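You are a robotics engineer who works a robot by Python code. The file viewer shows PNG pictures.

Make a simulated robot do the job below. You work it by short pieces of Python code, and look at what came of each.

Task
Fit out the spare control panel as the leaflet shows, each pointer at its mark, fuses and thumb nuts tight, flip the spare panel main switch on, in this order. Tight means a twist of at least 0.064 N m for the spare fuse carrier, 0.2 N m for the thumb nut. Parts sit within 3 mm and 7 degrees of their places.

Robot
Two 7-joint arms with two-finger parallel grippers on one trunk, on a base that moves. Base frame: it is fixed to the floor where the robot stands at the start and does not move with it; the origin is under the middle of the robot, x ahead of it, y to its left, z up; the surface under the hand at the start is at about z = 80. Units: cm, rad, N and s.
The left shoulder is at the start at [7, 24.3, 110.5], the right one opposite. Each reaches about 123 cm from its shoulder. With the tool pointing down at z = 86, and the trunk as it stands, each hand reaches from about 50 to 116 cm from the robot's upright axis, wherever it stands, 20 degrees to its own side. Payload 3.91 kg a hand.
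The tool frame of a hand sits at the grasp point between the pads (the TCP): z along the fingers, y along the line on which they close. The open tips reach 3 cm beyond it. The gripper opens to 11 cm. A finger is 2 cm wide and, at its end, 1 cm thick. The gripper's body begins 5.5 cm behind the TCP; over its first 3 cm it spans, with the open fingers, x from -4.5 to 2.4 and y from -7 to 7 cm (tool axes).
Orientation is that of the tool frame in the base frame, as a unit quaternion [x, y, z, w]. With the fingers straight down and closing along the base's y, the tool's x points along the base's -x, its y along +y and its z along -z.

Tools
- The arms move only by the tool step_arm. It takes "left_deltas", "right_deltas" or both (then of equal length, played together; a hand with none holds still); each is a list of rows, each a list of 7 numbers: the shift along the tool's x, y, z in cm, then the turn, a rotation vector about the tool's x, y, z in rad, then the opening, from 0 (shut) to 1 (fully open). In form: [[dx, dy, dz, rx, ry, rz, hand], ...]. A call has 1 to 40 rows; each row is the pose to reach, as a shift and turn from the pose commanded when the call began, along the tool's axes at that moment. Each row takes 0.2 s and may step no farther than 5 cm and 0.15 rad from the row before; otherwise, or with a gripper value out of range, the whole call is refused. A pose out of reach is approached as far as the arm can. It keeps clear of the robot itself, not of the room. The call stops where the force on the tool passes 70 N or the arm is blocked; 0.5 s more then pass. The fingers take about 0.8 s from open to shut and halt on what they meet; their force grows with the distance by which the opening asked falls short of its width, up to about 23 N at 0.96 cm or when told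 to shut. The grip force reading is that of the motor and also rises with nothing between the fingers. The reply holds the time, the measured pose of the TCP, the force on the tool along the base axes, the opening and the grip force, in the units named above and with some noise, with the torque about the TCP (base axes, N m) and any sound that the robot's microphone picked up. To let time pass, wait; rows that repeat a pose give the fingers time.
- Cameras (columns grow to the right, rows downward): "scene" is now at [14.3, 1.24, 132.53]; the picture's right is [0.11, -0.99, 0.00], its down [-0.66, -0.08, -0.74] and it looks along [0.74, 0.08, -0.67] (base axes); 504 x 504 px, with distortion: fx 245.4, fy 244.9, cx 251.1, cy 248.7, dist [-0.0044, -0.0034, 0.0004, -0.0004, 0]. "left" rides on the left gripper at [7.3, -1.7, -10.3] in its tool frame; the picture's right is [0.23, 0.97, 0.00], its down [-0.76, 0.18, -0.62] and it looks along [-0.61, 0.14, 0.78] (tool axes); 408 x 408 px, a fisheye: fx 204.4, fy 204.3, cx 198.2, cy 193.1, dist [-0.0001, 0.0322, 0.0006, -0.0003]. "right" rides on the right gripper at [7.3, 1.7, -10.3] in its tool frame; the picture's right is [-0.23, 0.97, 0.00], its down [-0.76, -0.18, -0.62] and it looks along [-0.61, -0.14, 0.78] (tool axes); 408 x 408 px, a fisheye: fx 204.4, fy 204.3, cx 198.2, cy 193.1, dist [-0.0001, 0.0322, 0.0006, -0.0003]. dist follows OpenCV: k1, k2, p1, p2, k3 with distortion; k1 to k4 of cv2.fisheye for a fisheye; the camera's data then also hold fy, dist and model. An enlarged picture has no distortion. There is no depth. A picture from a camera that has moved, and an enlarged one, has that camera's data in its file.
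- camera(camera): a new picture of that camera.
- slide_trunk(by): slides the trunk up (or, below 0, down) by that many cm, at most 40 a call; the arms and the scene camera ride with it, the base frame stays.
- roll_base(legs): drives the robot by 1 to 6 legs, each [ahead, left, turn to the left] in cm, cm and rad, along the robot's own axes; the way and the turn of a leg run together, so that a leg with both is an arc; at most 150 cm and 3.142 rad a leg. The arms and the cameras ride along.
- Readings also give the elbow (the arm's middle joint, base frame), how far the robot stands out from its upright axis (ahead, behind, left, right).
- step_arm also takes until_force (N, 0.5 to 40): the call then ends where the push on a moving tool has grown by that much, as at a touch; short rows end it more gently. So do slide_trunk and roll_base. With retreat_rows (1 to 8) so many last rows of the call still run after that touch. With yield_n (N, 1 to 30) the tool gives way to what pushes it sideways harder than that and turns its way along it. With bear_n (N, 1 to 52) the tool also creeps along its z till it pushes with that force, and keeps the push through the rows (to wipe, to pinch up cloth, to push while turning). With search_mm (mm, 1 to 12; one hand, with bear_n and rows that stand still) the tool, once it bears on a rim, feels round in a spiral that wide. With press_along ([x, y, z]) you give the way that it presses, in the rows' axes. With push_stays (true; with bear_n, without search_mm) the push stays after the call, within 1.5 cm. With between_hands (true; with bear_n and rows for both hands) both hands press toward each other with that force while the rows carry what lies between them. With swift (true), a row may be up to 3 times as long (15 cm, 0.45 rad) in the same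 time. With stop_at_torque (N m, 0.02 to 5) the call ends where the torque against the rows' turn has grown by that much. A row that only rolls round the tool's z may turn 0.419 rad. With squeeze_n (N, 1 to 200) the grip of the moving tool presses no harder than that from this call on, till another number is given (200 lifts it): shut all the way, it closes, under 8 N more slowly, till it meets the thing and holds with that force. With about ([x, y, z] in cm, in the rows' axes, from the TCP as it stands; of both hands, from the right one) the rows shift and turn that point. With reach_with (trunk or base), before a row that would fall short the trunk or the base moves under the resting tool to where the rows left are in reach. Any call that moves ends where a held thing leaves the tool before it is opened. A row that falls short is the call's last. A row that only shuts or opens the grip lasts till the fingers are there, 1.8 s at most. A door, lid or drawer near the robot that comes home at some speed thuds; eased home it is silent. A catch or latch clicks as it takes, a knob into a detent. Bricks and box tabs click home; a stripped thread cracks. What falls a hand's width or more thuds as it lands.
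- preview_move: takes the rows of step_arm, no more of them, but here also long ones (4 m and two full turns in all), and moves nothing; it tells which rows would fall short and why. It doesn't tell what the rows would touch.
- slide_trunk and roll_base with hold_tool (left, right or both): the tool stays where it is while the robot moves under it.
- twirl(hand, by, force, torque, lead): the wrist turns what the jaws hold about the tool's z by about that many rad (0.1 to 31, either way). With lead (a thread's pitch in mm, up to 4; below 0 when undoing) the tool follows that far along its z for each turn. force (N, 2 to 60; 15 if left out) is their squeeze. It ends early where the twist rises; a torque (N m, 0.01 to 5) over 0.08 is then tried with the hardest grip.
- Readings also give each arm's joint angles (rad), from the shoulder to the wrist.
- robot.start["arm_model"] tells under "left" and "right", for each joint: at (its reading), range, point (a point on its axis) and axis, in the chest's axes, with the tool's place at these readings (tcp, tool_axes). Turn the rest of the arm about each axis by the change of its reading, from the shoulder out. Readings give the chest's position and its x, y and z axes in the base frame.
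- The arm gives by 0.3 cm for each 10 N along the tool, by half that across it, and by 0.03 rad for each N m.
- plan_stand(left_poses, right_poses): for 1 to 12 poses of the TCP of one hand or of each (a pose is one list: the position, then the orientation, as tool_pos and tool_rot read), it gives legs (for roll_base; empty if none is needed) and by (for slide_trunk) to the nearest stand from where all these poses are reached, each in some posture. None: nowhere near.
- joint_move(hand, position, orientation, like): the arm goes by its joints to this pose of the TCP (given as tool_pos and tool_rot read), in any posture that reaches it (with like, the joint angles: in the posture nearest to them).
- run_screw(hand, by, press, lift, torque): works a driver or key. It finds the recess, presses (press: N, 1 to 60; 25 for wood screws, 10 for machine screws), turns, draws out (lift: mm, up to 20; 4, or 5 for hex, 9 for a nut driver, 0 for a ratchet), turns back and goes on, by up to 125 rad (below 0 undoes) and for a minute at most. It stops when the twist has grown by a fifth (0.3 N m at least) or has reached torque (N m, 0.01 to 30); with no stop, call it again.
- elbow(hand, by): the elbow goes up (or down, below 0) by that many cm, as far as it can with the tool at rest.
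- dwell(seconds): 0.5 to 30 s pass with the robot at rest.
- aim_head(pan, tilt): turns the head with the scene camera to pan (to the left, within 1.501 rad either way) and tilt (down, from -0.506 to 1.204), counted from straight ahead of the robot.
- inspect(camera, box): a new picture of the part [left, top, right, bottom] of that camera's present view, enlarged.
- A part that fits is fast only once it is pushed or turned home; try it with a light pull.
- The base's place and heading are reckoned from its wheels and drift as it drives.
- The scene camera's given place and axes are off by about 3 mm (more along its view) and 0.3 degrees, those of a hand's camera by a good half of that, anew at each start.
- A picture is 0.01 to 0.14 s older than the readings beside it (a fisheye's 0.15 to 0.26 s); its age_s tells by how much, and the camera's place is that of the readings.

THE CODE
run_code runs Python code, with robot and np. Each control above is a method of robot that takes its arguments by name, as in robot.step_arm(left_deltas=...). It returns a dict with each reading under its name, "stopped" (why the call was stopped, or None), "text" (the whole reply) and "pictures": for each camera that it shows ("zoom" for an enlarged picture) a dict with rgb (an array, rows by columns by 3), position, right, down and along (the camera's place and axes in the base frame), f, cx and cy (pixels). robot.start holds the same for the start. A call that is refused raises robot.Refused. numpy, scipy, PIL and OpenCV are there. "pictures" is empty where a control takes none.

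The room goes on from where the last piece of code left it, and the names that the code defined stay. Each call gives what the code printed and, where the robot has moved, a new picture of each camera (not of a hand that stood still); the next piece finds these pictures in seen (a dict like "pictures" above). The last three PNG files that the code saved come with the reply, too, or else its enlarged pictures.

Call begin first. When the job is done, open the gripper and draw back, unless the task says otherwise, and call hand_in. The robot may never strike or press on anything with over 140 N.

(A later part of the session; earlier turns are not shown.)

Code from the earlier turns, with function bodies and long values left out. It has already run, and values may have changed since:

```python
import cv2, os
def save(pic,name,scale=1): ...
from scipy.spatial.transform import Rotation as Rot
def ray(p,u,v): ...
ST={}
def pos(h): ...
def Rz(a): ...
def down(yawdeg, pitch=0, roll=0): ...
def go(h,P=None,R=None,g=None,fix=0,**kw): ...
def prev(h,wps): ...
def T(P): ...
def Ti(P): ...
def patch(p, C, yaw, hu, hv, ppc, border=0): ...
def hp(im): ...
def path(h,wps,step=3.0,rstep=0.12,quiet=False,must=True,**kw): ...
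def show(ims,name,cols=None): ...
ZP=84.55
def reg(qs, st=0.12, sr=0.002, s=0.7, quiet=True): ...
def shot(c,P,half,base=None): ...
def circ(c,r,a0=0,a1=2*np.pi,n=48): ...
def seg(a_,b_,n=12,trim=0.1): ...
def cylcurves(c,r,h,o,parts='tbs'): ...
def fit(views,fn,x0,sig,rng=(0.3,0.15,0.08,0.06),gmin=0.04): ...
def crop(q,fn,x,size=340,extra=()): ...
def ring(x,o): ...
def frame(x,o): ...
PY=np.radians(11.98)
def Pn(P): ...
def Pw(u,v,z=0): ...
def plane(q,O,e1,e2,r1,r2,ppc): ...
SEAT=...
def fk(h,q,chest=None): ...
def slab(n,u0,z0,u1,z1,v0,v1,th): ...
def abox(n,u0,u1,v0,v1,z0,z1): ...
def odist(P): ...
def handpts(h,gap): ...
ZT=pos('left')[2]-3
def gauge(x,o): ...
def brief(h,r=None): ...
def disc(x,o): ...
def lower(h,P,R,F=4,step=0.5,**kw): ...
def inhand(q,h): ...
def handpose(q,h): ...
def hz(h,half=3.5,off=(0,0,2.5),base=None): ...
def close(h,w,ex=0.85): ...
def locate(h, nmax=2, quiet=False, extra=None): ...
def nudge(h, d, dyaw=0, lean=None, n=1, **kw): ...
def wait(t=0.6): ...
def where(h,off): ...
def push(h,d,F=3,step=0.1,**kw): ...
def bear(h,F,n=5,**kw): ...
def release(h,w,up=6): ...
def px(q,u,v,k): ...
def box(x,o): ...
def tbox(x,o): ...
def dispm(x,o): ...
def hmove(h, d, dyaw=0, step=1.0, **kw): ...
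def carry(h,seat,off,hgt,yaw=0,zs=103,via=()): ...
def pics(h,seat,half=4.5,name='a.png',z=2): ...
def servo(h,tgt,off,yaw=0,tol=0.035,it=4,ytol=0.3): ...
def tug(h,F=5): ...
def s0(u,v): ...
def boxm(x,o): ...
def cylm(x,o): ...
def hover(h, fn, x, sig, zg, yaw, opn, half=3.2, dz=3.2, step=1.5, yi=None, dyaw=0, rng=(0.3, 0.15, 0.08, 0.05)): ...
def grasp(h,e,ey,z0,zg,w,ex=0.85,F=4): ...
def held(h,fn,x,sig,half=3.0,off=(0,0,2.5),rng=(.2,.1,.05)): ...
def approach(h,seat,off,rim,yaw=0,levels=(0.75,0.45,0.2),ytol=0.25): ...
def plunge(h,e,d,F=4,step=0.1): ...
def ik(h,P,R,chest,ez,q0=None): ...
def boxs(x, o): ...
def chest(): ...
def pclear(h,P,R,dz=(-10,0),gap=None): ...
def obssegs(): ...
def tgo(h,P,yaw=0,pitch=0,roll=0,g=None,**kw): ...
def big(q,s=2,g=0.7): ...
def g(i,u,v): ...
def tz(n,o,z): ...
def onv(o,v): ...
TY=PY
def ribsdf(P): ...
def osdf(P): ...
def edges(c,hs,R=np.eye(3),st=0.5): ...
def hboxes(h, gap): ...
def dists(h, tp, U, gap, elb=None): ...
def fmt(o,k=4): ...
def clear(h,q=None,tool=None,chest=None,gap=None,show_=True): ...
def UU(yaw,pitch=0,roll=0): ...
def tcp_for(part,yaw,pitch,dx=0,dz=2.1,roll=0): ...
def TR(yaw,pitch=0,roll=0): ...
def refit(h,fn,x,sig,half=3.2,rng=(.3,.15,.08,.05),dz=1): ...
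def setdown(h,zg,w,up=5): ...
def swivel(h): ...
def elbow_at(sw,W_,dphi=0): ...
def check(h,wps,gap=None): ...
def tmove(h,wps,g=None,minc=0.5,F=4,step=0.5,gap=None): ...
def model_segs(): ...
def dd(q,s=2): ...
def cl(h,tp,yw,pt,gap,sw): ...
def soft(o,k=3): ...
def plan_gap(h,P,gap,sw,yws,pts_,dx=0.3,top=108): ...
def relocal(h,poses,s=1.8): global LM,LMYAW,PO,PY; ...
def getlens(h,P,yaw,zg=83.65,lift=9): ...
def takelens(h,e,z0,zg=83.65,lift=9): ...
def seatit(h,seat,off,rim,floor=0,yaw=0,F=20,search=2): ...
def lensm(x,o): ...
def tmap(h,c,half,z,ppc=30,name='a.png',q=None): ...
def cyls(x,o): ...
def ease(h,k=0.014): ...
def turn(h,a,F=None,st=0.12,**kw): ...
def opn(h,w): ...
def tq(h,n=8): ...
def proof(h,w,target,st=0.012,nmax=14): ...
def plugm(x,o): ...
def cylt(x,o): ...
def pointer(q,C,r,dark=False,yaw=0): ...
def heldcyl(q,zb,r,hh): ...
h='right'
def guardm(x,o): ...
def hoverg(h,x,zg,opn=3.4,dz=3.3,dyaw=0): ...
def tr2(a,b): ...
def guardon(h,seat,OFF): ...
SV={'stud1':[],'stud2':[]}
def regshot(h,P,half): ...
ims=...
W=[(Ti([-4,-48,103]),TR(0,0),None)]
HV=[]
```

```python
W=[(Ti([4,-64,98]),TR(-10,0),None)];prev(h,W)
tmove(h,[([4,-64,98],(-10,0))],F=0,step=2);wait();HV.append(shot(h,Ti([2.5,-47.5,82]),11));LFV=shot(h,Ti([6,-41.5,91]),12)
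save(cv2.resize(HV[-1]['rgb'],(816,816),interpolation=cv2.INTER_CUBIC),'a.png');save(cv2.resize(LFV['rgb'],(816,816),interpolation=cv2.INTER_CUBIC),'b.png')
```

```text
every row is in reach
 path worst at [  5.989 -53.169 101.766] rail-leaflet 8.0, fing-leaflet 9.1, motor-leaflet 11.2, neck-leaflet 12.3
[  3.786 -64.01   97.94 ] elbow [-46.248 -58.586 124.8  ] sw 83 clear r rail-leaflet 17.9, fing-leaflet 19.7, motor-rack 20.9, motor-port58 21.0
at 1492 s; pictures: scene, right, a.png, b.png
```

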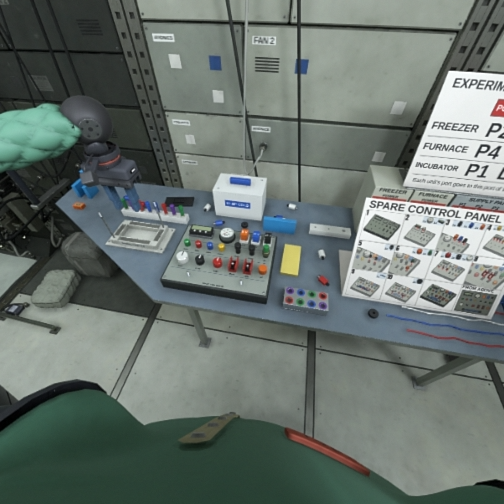

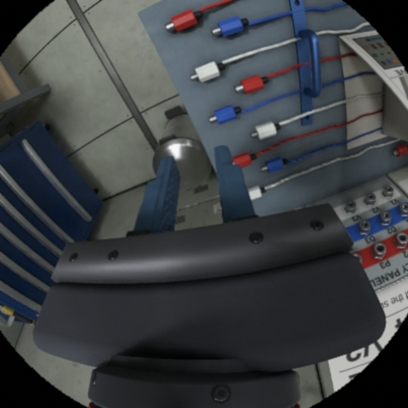

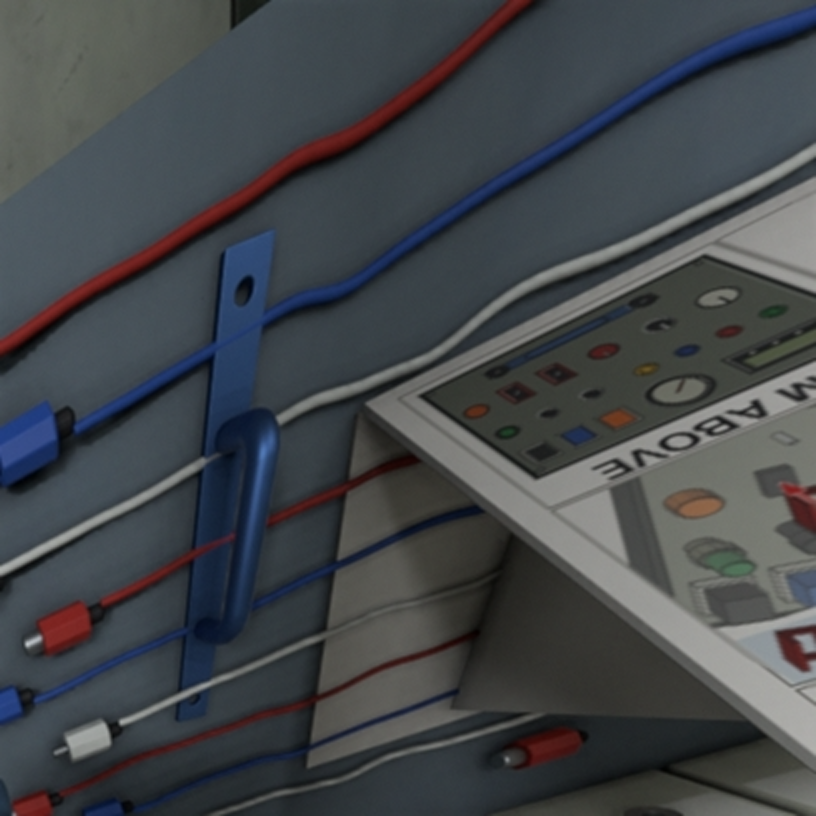

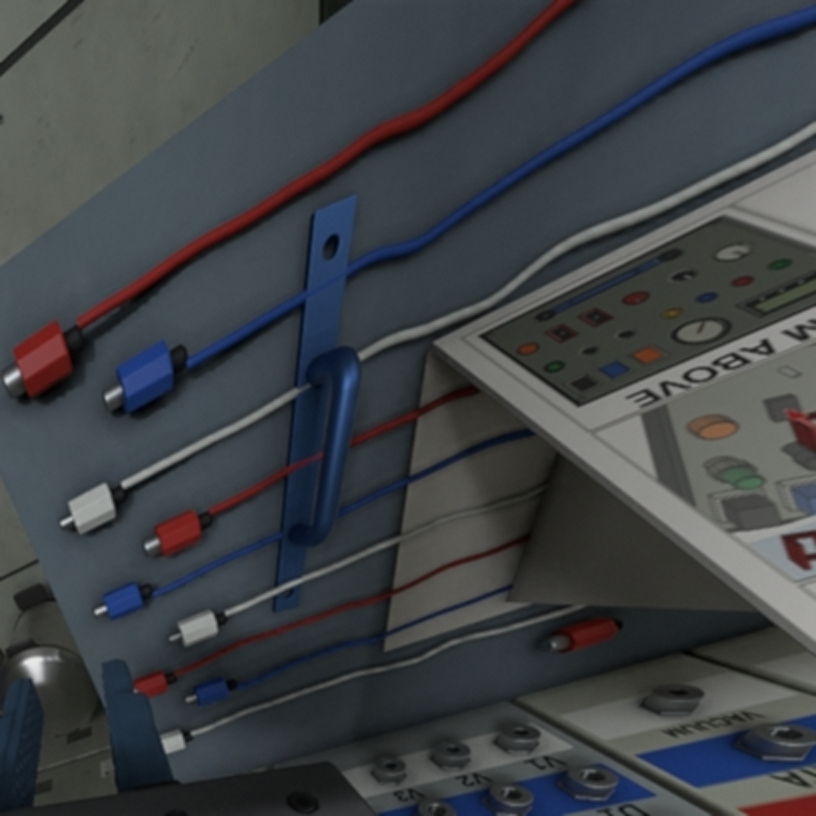

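```python
def hR(x): return Rz(x[3])@Rot.from_rotvec([x[4],0,0]).as_matrix()@Rot.from_rotvec([0,x[5],0]).as_matrix()
def handlem(x,o,ends=(1,-1),bar=True):
    # x: centre of the plate's underside, yaw, roll, pitch, L, W, T, hole r, bar r, bar z
    c=np.array(x[:3]);Rr=hR(x);L,Wd,Tk,rh,rb,zb=x[6:12];f=lambda a,b,z:c+Rr@np.array([a,b,z]);ol=Rr.T@(np.array(o)-c);out=[]
    t=np.linspace(0,2*np.pi,24,endpoint=False)
    for s in ends:
        out.append(np.array([f(s*8.2+rh*np.cos(a),rh*np.sin(a),Tk) for a in t]))
        out.append(seg(f(s*L/2,-Wd/2,Tk),f(s*L/2,Wd/2,Tk),8,.15))
        for w in (1,-1):
            vis=(ol[1]-w*Wd/2)*w>0;z=0 if vis else Tk
            out.append(seg(f(s*L/2,w*Wd/2,z),f(s*5,w*Wd/2,z),12,.06))
    if bar:
        d=np.array([ol[1],ol[2]-zb]);D=np.linalg.norm(d);a0=np.arctan2(d[1],d[0]);da=np.arccos(rb/D)
        for w in (1,-1):
            a=a0+w*da;out.append(seg(f(-2.4,rb*np.cos(a),zb+rb*np.sin(a)),f(2.4,rb*np.cos(a),zb+rb*np.sin(a)),14,0))
    return out
P=Ti([2.38,-47.5,ZT]);x0=[P[0],P[1],ZT,TY+np.radians(-8.5),0,0,19.0,1.8,0.4,0.37,0.55,3.0]
for q in HV:
    x_,s=fit([q],handlem,x0,[.4,.4,0,.03,0,0,.3,.1,.05,.03,.1,.4],rng=(.3,.15,.08,.05));print(T(x_[:3]),np.degrees(x_[3]-TY).round(2),x_[6:],s)
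XH,s=fit(HV,handlem,x0,[.4,.4,0,.03,0,0,.3,.1,.05,.03,.1,.6],rng=(.4,.3,.15,.08));print(T(XH[:3]),np.degrees(XH[3]-TY).round(2),XH[6:],s)
show([crop(q,handlem,XH,600) for q in HV],'a.png')
```

```text
[  2.158 -47.486  80.02 ] -8.74 [18.939  1.722  0.399  0.373  0.561  3.516] n=95/140 med=0.014
[  2.353 -47.544  80.02 ] -8.6 [18.944  1.756  0.415  0.37   0.59   3.779] n=135/140 med=0.019
[  2.346 -47.559  80.02 ] -8.43 [18.968  1.732  0.624  0.357  0.518  3.085] n=135/140 med=0.024
[  2.359 -47.537  80.02 ] -8.56 [19.027  1.757  0.528  0.365  0.533  3.037] n=360/420 med=0.028
at 1492 s; pictures: a.png
```

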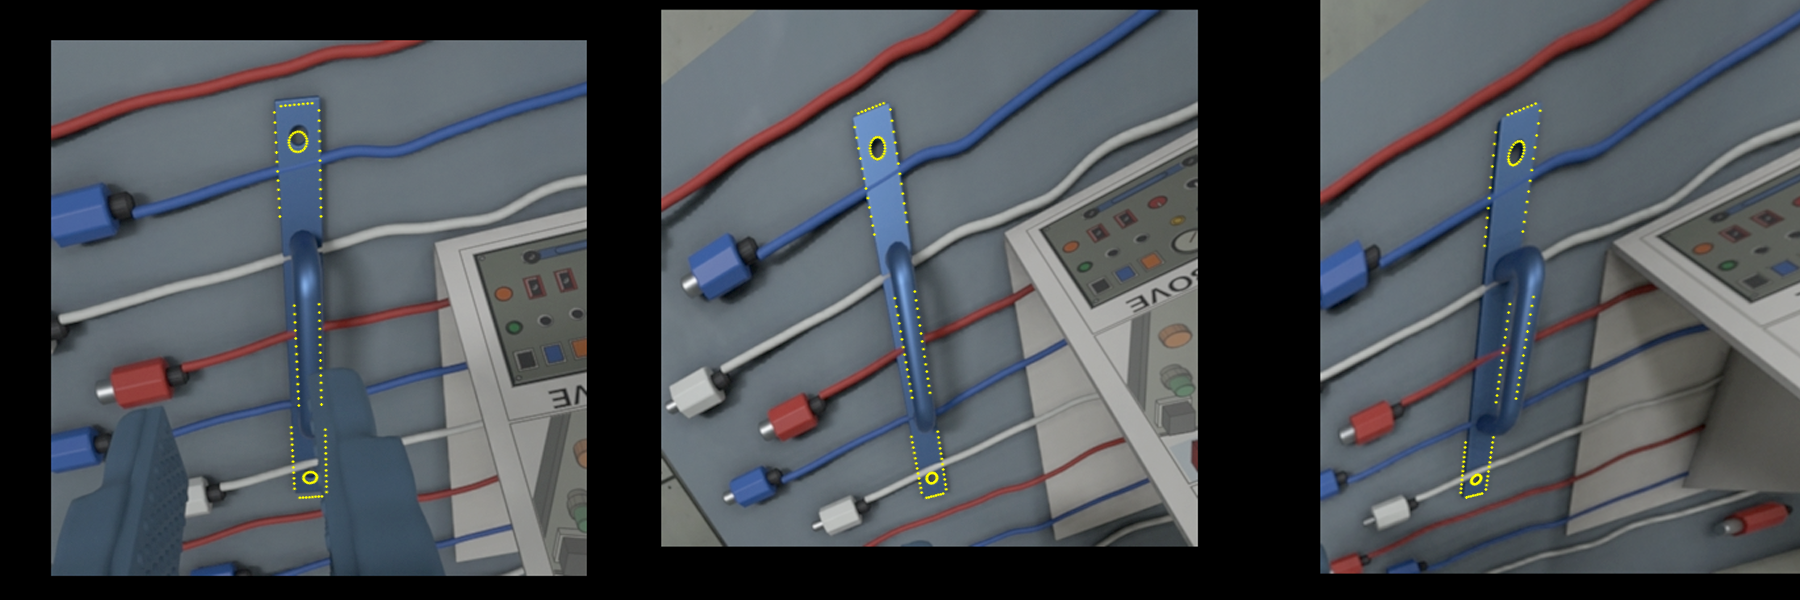

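```python
x0=XH.copy();x0[10]=0.6;x0[11]=3.6;x0[8]=0.4
XH,s=fit(HV[1:],handlem,x0,[.4,.4,0,.03,0,0,.3,.1,.05,.03,.1,.6],rng=(.2,.15,.08));print(T(XH[:3]),np.degrees(XH[3]-TY).round(2),XH[6:],s)
ims=[crop(q,handlem,XH,700) for q in HV[1:]]
# leaflet edge: plane through camera and the edge's picture, two views
def pl(q,a,b,sc):
    o,d1=ray(q,a[0]/sc,a[1]/sc);o,d2=ray(q,b[0]/sc,b[1]/sc);n=np.cross(d1,d2);n/=np.linalg.norm(n);return n,n@o
n1,c1=pl(HV[1],(1150-700,292),(1400-700,700),700/408);n2,c2=pl(HV[2],(366,402),(816,745),2)
for z in (80.5,85,90,95):
    X=np.linalg.solve(np.array([n1,n2,[0,0,1]]),[c1,c2,z]);print(T(X))
show(ims,'a.png')
```

```text
[  2.362 -47.545  80.02 ] -8.5 [19.017  1.752  0.56   0.365  0.58   3.729] n=272/280 med=0.025
[ -0.438 -41.237  80.5  ]
[  2.148 -41.22   85.   ]
[  5.022 -41.202  90.   ]
[  7.895 -41.183  95.   ]
at 1492 s; pictures: a.png
```

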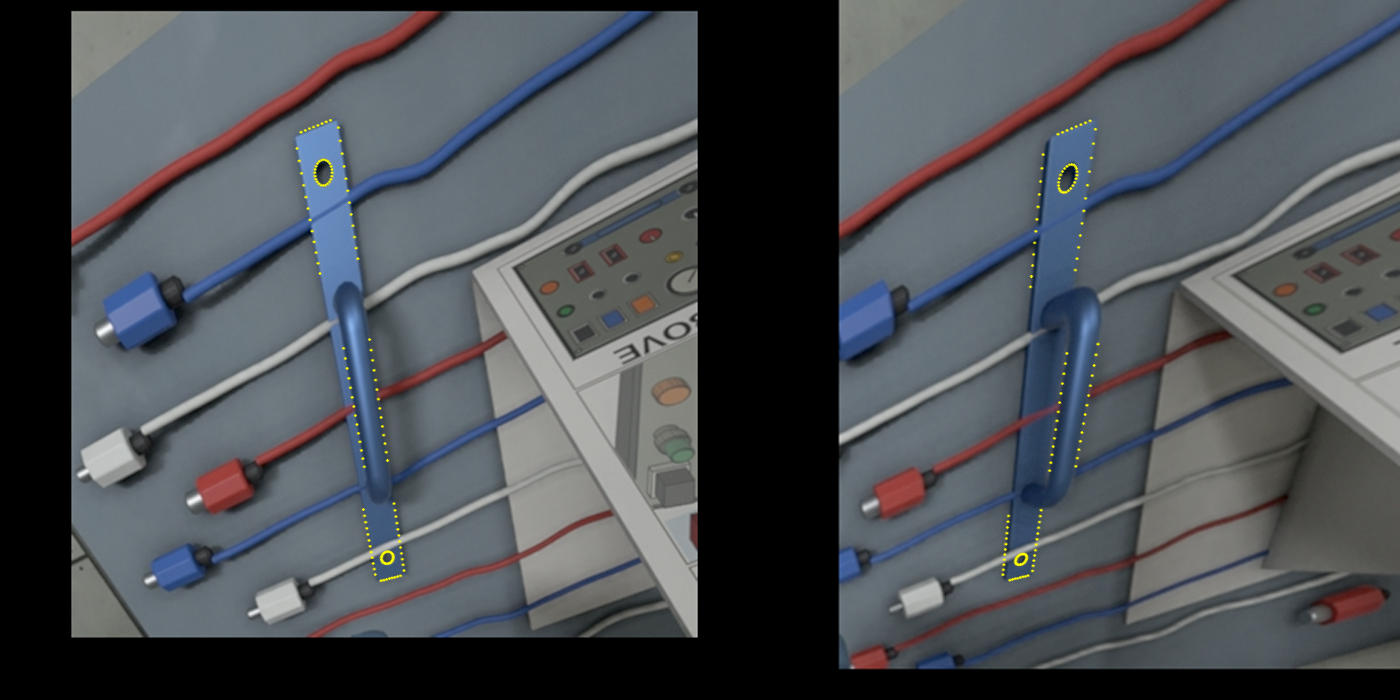

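```python
hy=np.degrees(XH[3]-TY);G=T(np.array(XH[:3])+Rz(XH[3])@[-0.7,0,0])[:2];print(G,hy)
tmove(h,[([-1,-52,98],(hy,0)),([G[0]-1.5,G[1]-0.3,92],(hy,0))],F=0,step=2,g=2.4/11)
tmove(h,[([G[0],G[1],88.8],(hy,0))],F=3,step=0.5,g=2.4/11);wait()
q=shot(h,np.array(XH[:3])+Rz(XH[3])@[-3.5,0,1],7.5)
x2,s=fit([q],handlem,XH,[.3,.3,0,.03,0,0,.05,.05,.1,.02,.03,.1],rng=(.2,.15,.08,.05));print(T(x2[:3]),np.degrees(x2[3]-TY).round(2),x2[6:],s)
tp,U=handpose(q,h);print(U.T@(np.array(x2[:3])-tp),np.degrees(x2[3]-np.arctan2(U[1,0],U[0,0])))
save(crop(q,handlem,x2,800),'a.png')
```

```text
[  1.67  -47.441] -8.502874858100277
 path worst at [  0.17  -47.741  92.   ] fing-leaflet 4.5, rail-leaflet 5.3, motor-leaflet 6.5, neck-leaflet 9.0
[  0.225 -47.644  92.1  ] elbow [-46.976 -58.739 124.3  ] sw 80 clear r fing-leaflet 4.4, rail-leaflet 5.2, motor-leaflet 6.4, neck-leaflet 8.9
 path worst at [  1.67  -47.441  88.8  ] rail-leaflet 2.4, fing-leaflet 3.2, motor-leaflet 4.9, neck-leaflet 6.4
[  1.688 -47.495  88.62 ] elbow [-45.012 -58.542 123.51 ] sw 78 clear r rail-leaflet 2.3, fing-leaflet 3.2, motor-leaflet 4.9, neck-leaflet 6.4
[  2.213 -47.441  80.02 ] -8.42 [18.911  1.708  0.494  0.373  0.566  3.587] n=85/140 med=0.010
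[ 0.66  -0.042 -8.564] 0.1749428405944219
at 1498 s; pictures: scene, right, a.png
```

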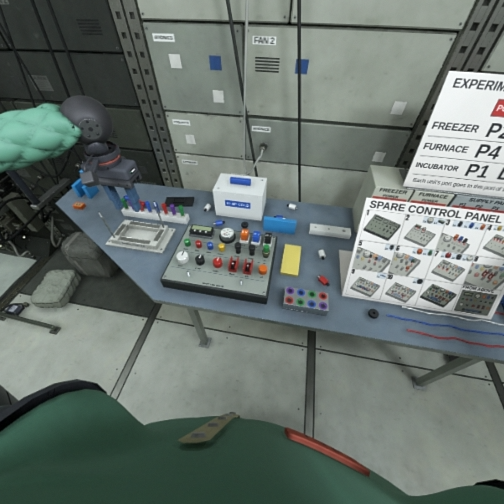

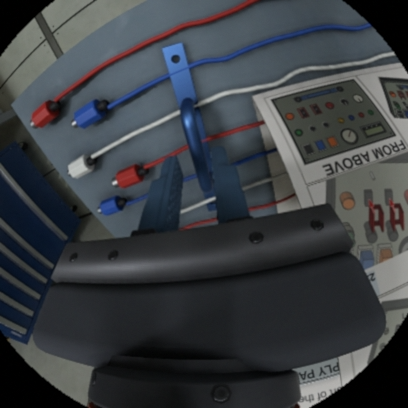

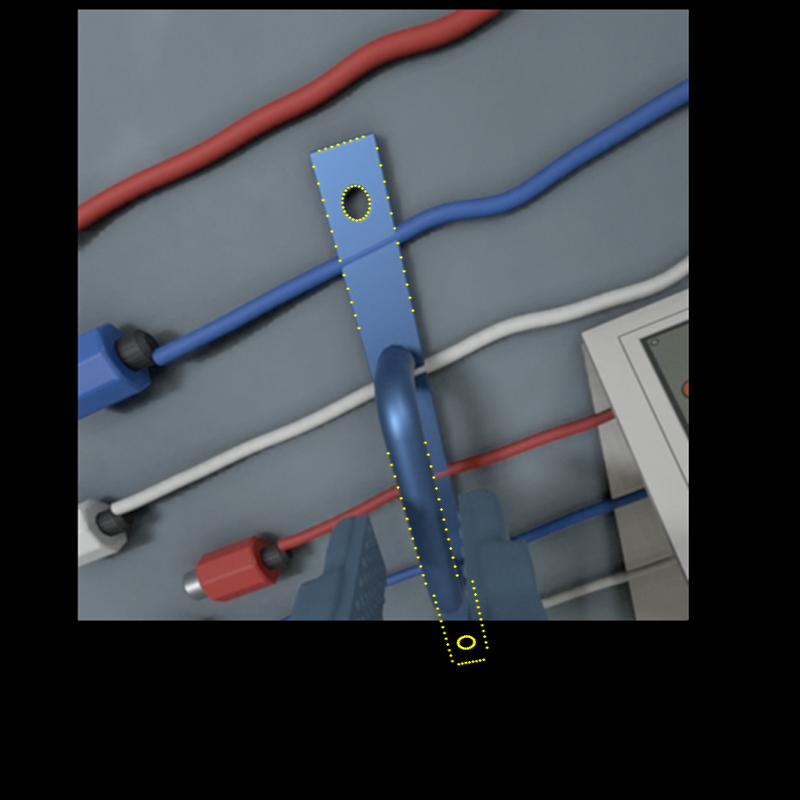

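```python
z0=(tp[2]+pos(h)[2])/2
hmove(h,[0,-0.02,0],0.15);wait(0.5)
r=hmove(h,[0,0,85.3-z0],step=0.3,until_force=3);brief(h,r)
assert not r['stopped']
wait(0.5);z1=pos(h)[2];close(h,1.16,0.25);close(h,1.16,0.9);wait(0.5);zg=(85.3+z1+pos(h)[2])/3;print(zg)
r=hmove(h,[0,0,2.0],step=0.25,until_force=4);brief(h,r);wait()
a_=hz(h,9,(3,0,5));save(cv2.resize(a_['rgb'],(800,800)),'a.png')
```

```text
r p=[ 76.65 -54.54  85.31] yaw=3.2 tilt=0.3 F=[0.3, 0.4, 0.6] T=[0.02, 0.02, -0.01] gap=2.38 gf=0.0
r p=[ 76.76 -54.34  85.43] yaw=3.9 tilt=0.3 F=[0.0, 0.4, 0.1] T=[0.01, 0.02, -0.04] gap=1.15 gf=4.5
r p=[ 76.71 -54.54  85.32] yaw=3.9 tilt=0.3 F=[-0.3, 0.6, -0.1] T=[-0.02, 0.0, -0.01] gap=1.11 gf=22.6
85.31666666666666
r p=[ 76.51 -54.57  87.2 ] yaw=3.9 tilt=0.5 F=[-0.8, 0.5, -1.1] T=[-0.01, 0.02, 0.0] gap=1.11 gf=22.2
at 1507 s; pictures: scene, right, a.png
```

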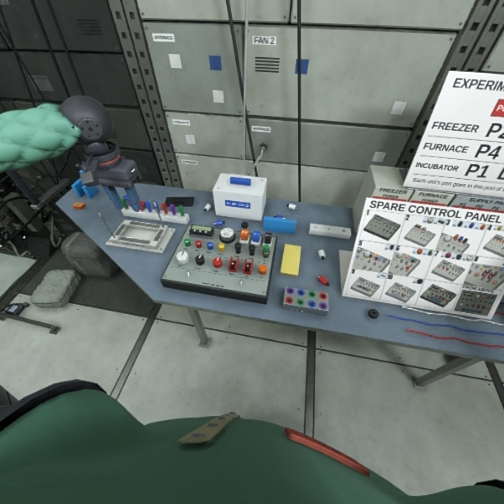

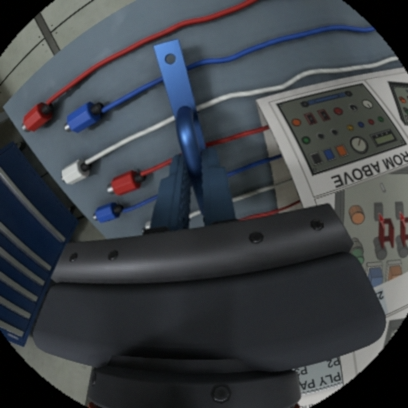

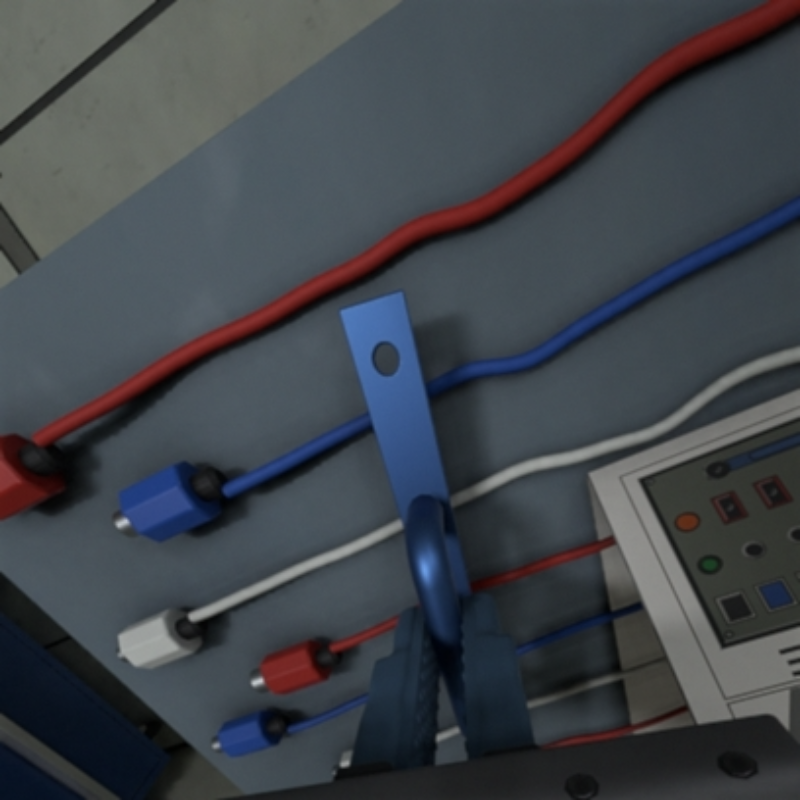

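```python
tmove(h,[([G[0]-0.5,G[1]-0.5,91],(hy,0))],F=3,step=0.5)
tmove(h,[([-8,-47,100],(hy,0)),([-9,-40,101],(-50,0)),([-9,-30,101],(-90,0))],F=0,step=2.5)
wait()
q=inhand(hz(h,6,(4.5,0,5)),h)
HD=[18.95,1.72,0.45,0.37,0.57,3.65]
xh,s=fit([q],lambda x,o:handlem(x,o,ends=(-1,)),[0.66,-0.03,ZT-zg,0,0,0,*HD],[.3,.2,.05,.02,.03,.01,.05,.05,.05,.02,.02,.05],rng=(.2,.1,.05));print(xh,s)
save(crop(q,lambda x,o:handlem(x,o,ends=(-1,)),xh,700),'a.png')
R=down(np.degrees(PY)-90);mid=(np.array(SEAT['stud1'])+SEAT['stud2'])/2
W=[(Ti([-9,0,101]),R,None),(Pw(mid[0],mid[1]+0.66,15),R,None),(Pw(mid[0],mid[1]+0.66,5.3),R,None)]
check(h,W);prev(h,W)
```

```text
path worst at [  1.459 -47.608  88.165] rail-leaflet 2.3, fing-leaflet 4.4, motor-leaflet 5.0, neck-leaflet 6.4
[  1.316 -47.947  91.15 ] elbow [-46.117 -58.594 124.14 ] sw 80 clear r rail-leaflet 4.0, fing-leaflet 4.6, motor-leaflet 5.9, neck-leaflet 7.9
 path worst at [  0.6   -47.875  91.831] rail-leaflet 4.9, fing-leaflet 5.3, motor-leaflet 6.3, neck-leaflet 8.7
[ -8.748 -29.762 100.85 ] elbow [-49.634 -58.982 125.79 ] sw 86 clear r fing-leaflet 14.3, rail-leaflet 15.2, motor-leaflet 18.8, cam-leaflet 19.3
[ 0.604 -0.111 -5.29   0.    -0.03   0.001 18.969  1.774  0.464  0.37   0.574  3.648] n=57/84 med=0.008
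 path worst at [-4.634 40.183 89.85 ] fore-rib 9.7, cam-rod2 24.0, rail-vials 25.1, arm-rod2 26.3
every row is in reach
at 1515 s; pictures: scene, right, a.png
```

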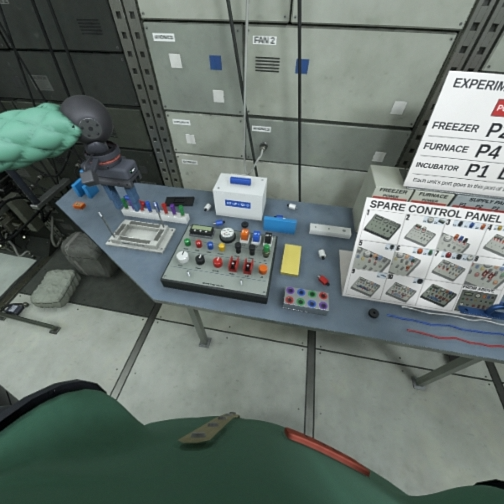

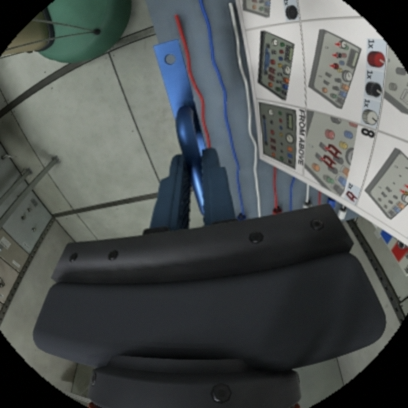

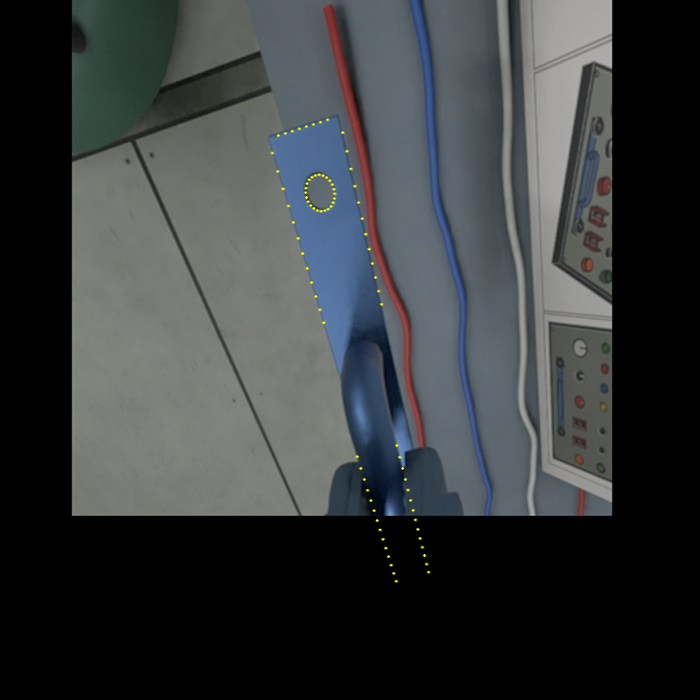

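```python
path(h,W[:2],step=2.5,quiet=True);wait();clear(h)
go(h,Pw(mid[0],mid[1]+0.62,5.3+4.6),R,step=1);wait()
tp,U,n,o=locate(h)
q0=hz(h,4.5,(6.0,0,5));q=inhand(q0,h)
fnh=lambda x,o:handlem(x,o,ends=(-1,))
xh,s=fit([q],fnh,[0.6,-0.03,ZT-zg,0,0,0,18.95,1.7,0.45,0.37,0.57,3.65],[.3,.2,.05,.02,.03,.01,.05,.05,.05,.02,.02,.05],rng=(.12,.08,.05));print(xh,s)
b_=shot('scene',Pw(*mid,3),11)
save(crop(q,fnh,xh,900),'a.png');save(cv2.resize(b_['rgb'],(1008,1008),interpolation=cv2.INTER_CUBIC),'b.png')
```

```text
clear r fore-leaflet 7.4, rail-coldbox 27.6, cam-rod2 28.2, rail-rod2 29.0
r p=[52.11 29.9  94.32] yaw=-78.1 tilt=0.3 F=[-0.5, -0.2, -0.5] T=[0.03, 0.03, 0.01] gap=1.11 gf=23.0
locate n=15 panel [-5.855  0.016  9.855] yaw -90.12 lean [0.188 0.041] vs reading [ 0.002 -0.08   0.045]
[ 0.568 -0.154 -5.288 -0.005 -0.068  0.003 19.004  1.805  0.457  0.336  0.57   3.65 ] n=56/84 med=0.005
at 1525 s; pictures: scene, right, a.png, b.png
```

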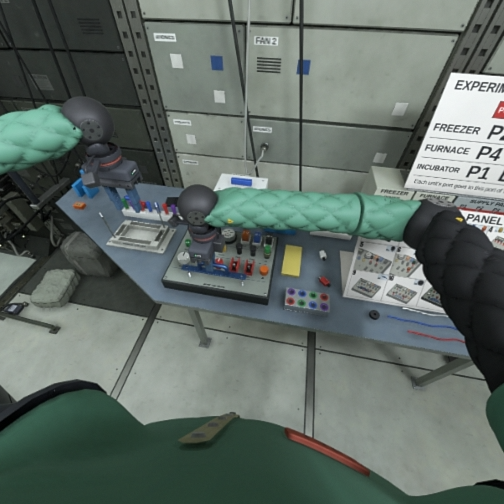

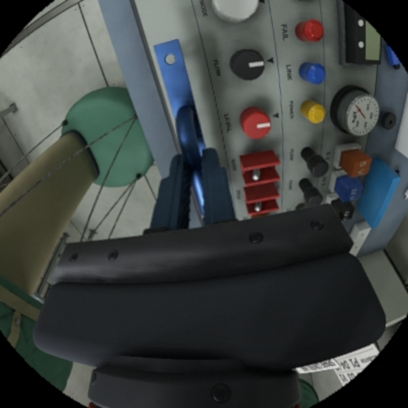

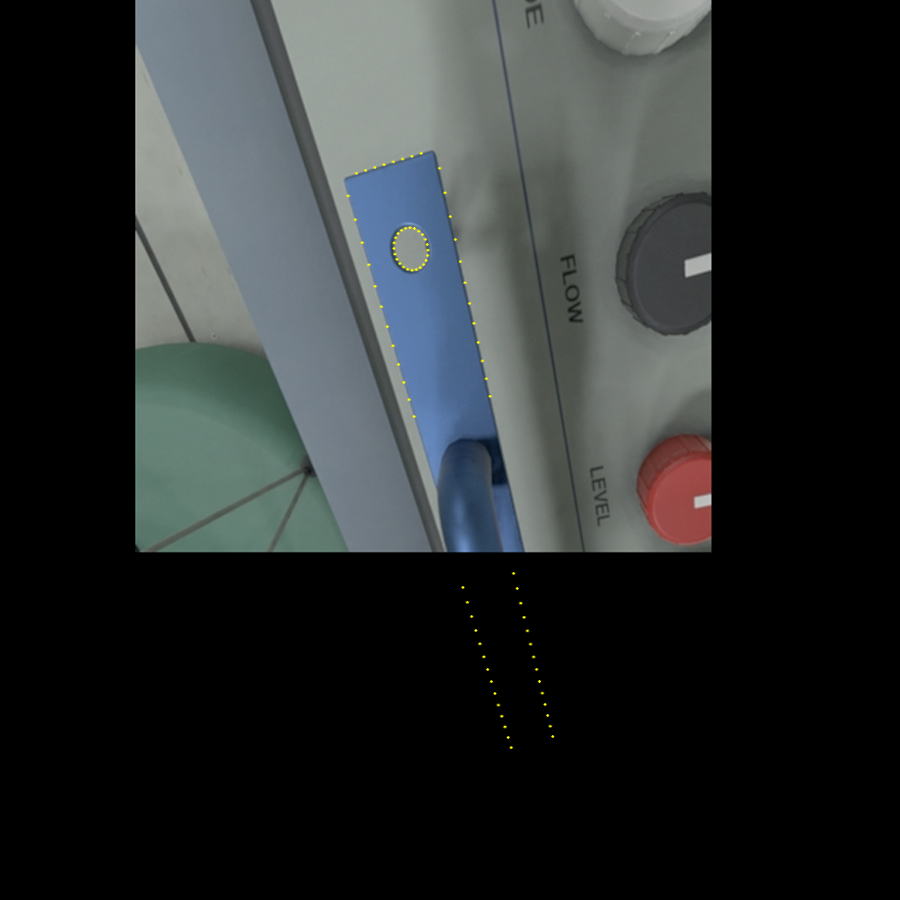

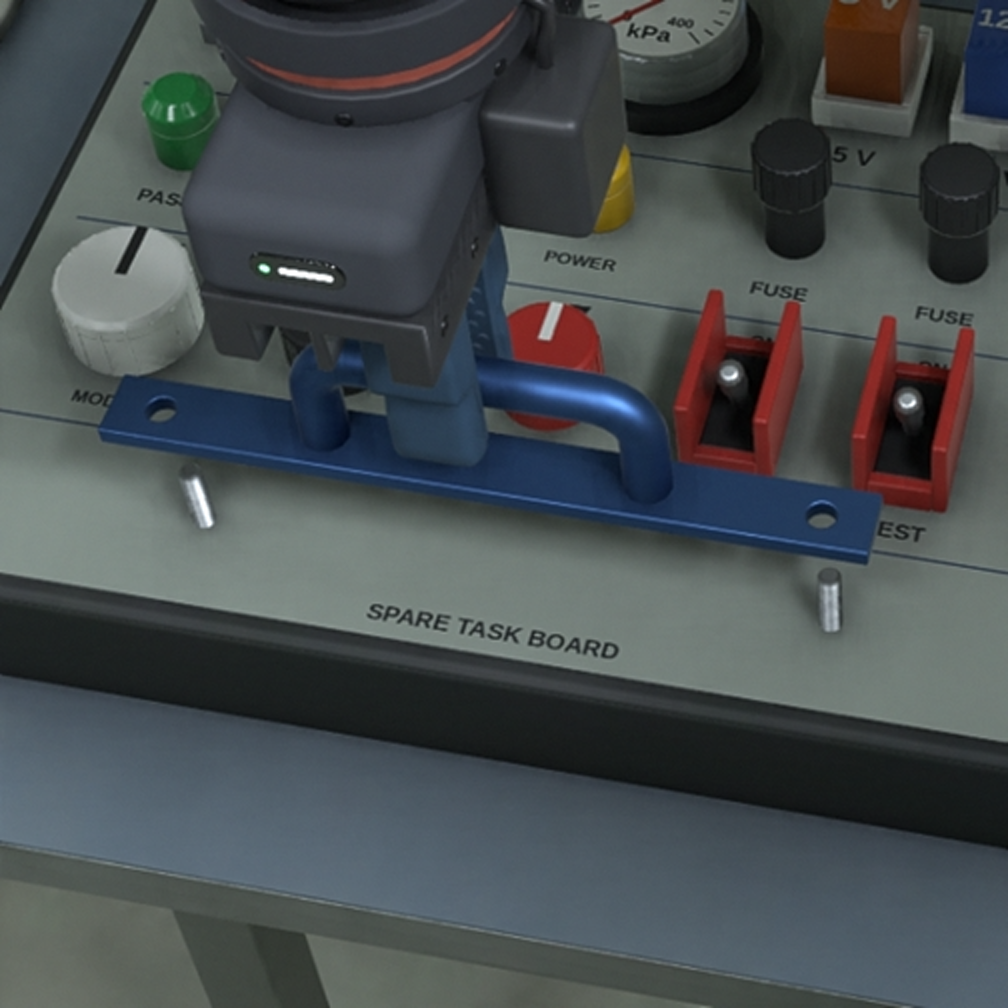

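```python
HD=[19.0,1.8,0.45,0.355,0.57,3.65]
def hfit(x0,name='a.png'):
    wait();q0=hz(h,5.0,(5.5,0,5));tp,U,n,o=locate(h,quiet=True,extra=[q0]);qh=o[-1]
    sA=shot('scene',Pw(mid[0]+0.5,mid[1]+5.5,1.5),5.5);sB=shot('scene',Pw(mid[0]+0.5,mid[1]-5.5,1.5),5.5);sC=shot('scene',Pw(3,-2,0),9)
    oo,_,ns=reg([sA,sB,sC],st=0.3,sr=0.005)
    x,s=fit([qh,oo[0],oo[1]],handlem,x0,[.3,.3,.2,.02,.05,.02,.05,.03,.05,.02,.02,.1],rng=(.2,.12,.08,.05))
    c=np.array(x[:3]);Rr=hR(x);H1=Pn(c+Rr@[-8.2,0,0]);H2=Pn(c+Rr@[8.2,0,0])
    print('n',n,ns,s,'roll %.1f pitch %.2f'%tuple(np.degrees(x[4:6])),x[6:]);print(' hole1 err',np.array(SEAT['stud1'])-H1[:2],'z %.2f'%H1[2],' hole2 err',np.array(SEAT['stud2'])-H2[:2],'z %.2f'%H2[2],'tcp',Pn(tp))
    ex=[circ(Pw(*SEAT[k],2.19),0.2,n=10) for k in('stud1','stud2')]
    show([crop(qq,(lambda e_:lambda x,o:handlem(x,o,ends=(e_,),bar=False))(e_),x,500,extra=ex) for qq,e_ in((qh,-1),(oo[0],-1),(oo[1],1))],name)
    return x,H1,H2,tp,U
nudge(h,[0.25,-0.03,-1.7],n=4);wait()
tp,U,n,o=locate(h,quiet=True);c=tp+U@np.array([0.57,-0.1,-5.29])
XH,H1,H2,tp,U=hfit([*c,np.arctan2(U[1,0],U[0,0]),-0.02,0,*HD])
```

```text
n 15 18 n=238/420 med=0.011 roll -1.9 pitch -0.36 [18.992  1.803  0.399  0.347  0.575  3.546]
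 hole1 err [0.011 0.142] z 2.99  hole2 err [0.059 0.146] z 3.09 tcp [-5.587 -0.166  8.237]
at 1527 s; pictures: scene, right, a.png
```

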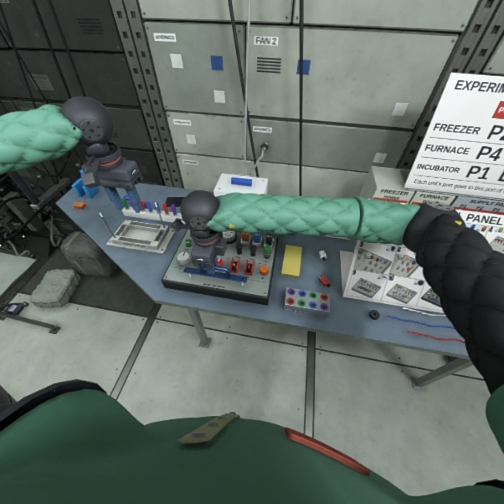

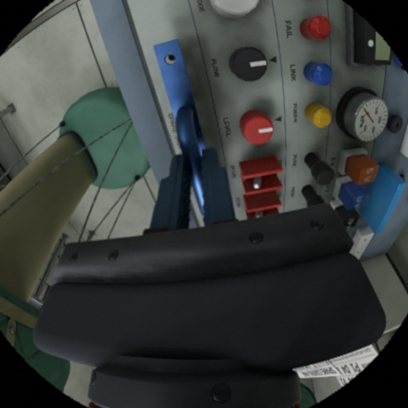

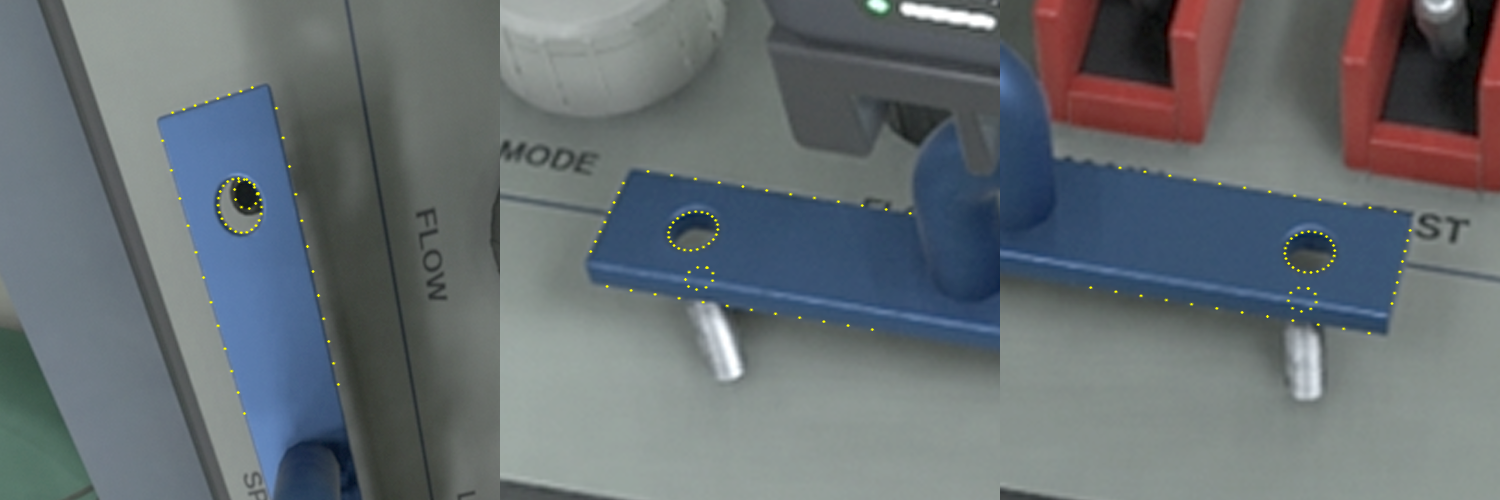

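```python
def hcorr(H1,H2,dz,k=1.0):
    e1=np.array(SEAT['stud1'])-H1[:2];e2=np.array(SEAT['stud2'])-H2[:2];e=(e1+e2)/2*k;dy=np.degrees((e2[0]-e1[0])/16.4)*k
    nudge(h,[e[0],e[1],dz],dy,n=3);x=XH.copy();x[:3]+=Rz(PY)@[e[0],e[1],dz];x[3]+=np.radians(dy);return x
XH,H1,H2,tp,U=hfit(hcorr(H1,H2,-0.5))
```

```text
n 11 20 n=237/420 med=0.012 roll -2.1 pitch -0.57 [19.01   1.802  0.394  0.337  0.579  3.543]
 hole1 err [ 0.067 -0.074] z 2.48  hole2 err [ 0.008 -0.071] z 2.65 tcp [-5.575  0.054  7.714]
at 1528 s; pictures: scene, right, a.png
```

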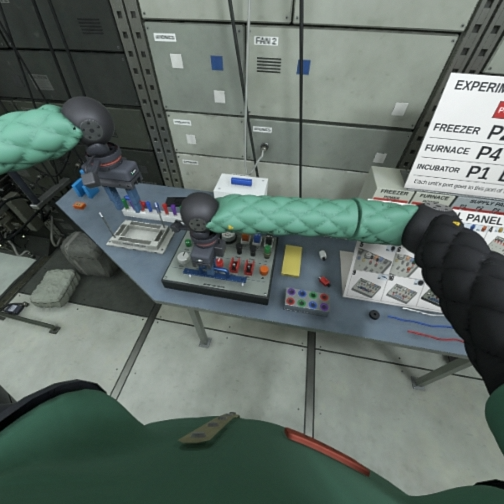

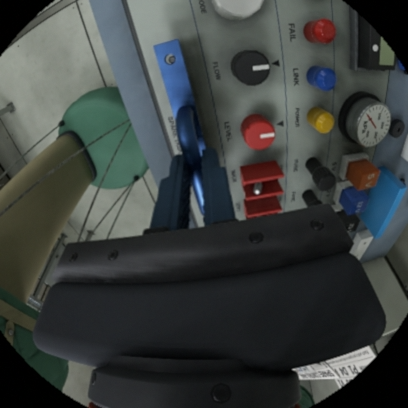

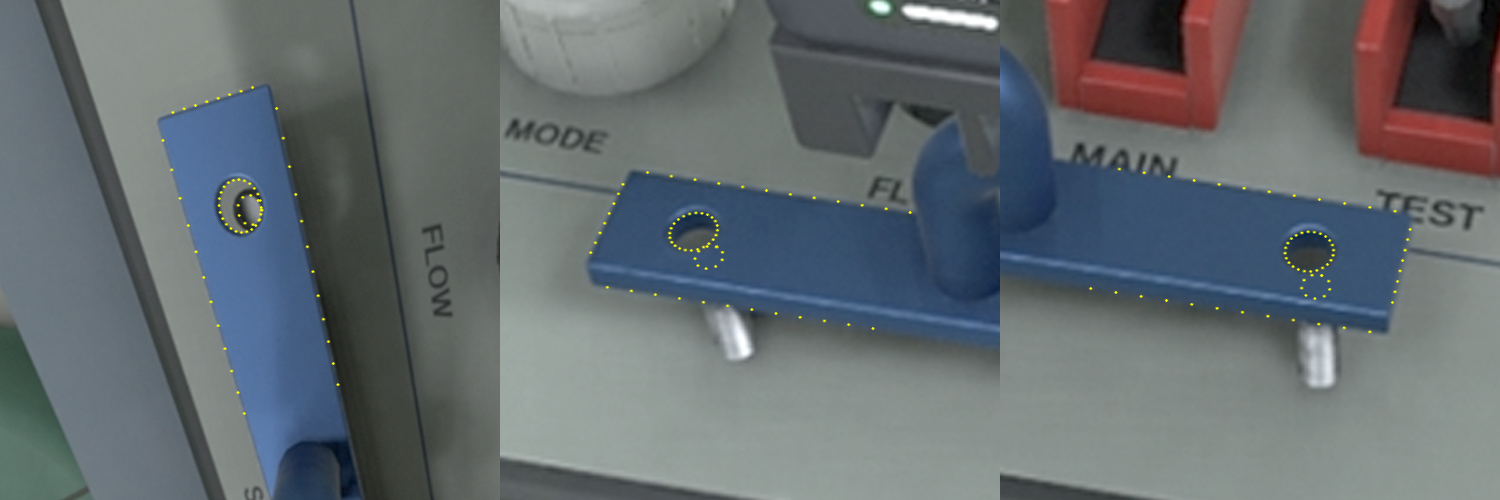

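```python
nudge(h,[0.075,-0.055,-0.15],-0.2,n=2);x=XH.copy();x[:3]+=Rz(PY)@[0.075,-0.055,-0.15]
XH,H1,H2,tp,U=hfit(x)
qz=shot(h,Pw(*SEAT['stud1'],2.5),1.2);im,_=patch(qz,Pw(*SEAT['stud1'],2.5),PY,1.2,1.2,250);save(im,'b.png')
```

```text
n 11 20 n=237/420 med=0.011 roll -2.1 pitch -0.75 [19.029  1.816  0.017  0.343  0.572  3.166]
 hole1 err [-0.003 -0.03 ] z 2.69  hole2 err [-0.028 -0.027] z 2.91 tcp [-5.534  0.018  7.568]
at 1530 s; pictures: scene, a.png, b.png
```

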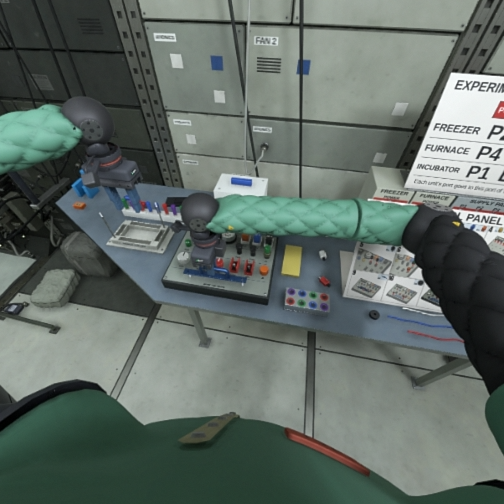

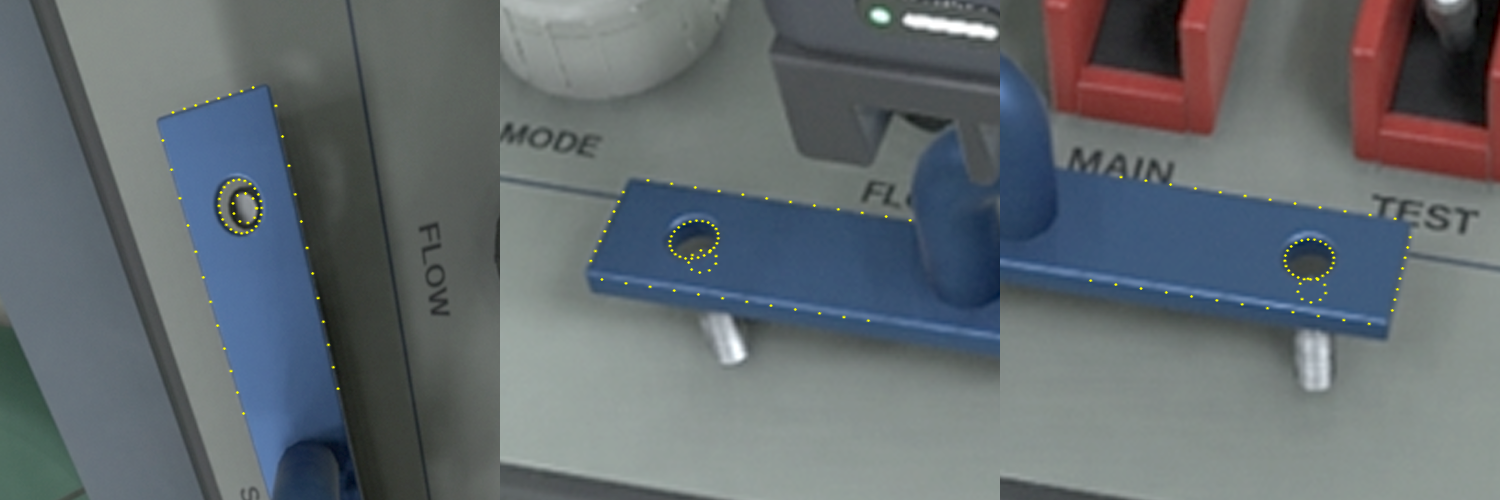

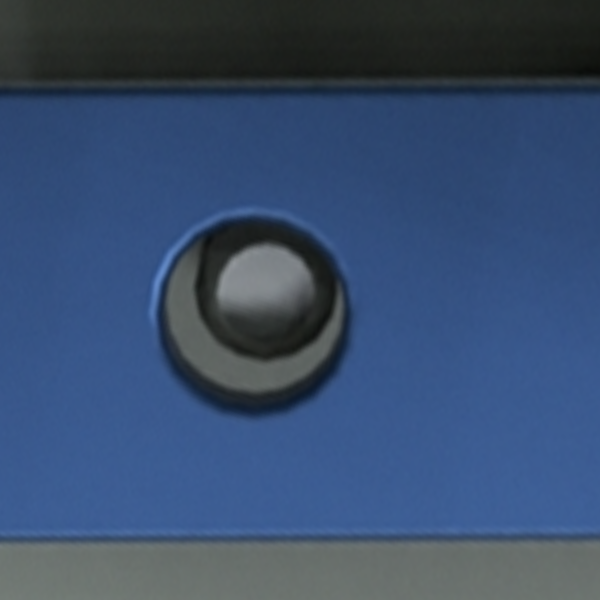

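```python
r=plunge(h,np.array([0.03,-0.05,0]),2.55,F=3.5,step=0.08);wait()
tp,U,n,o=locate(h);print(ST['right_contact_force'],ST['right_wrist_torque'])
b_=shot('scene',Pw(*mid,2),11);save(cv2.resize(b_['rgb'],(1008,1008),interpolation=cv2.INTER_CUBIC),'b.png')
```

```text
r p=[52.5  29.87 89.82] yaw=-77.5 tilt=0.3 F=[-1.1, 0.5, -0.4] T=[0.08, 0.01, -0.03] gap=1.11 gf=22.1 | stopped in row 32 (right hand): the force on the tool changed by as much as was asked
locate n=8 panel [-5.451 -0.076  5.298] yaw -89.65 lean [ 0.214 -0.061] vs reading [ 0.016 -0.046  0.028]
[-0.9, 0.5, 0.1] [0.07, -0.01, 0.0]
at 1537 s; pictures: scene, right, b.png
```

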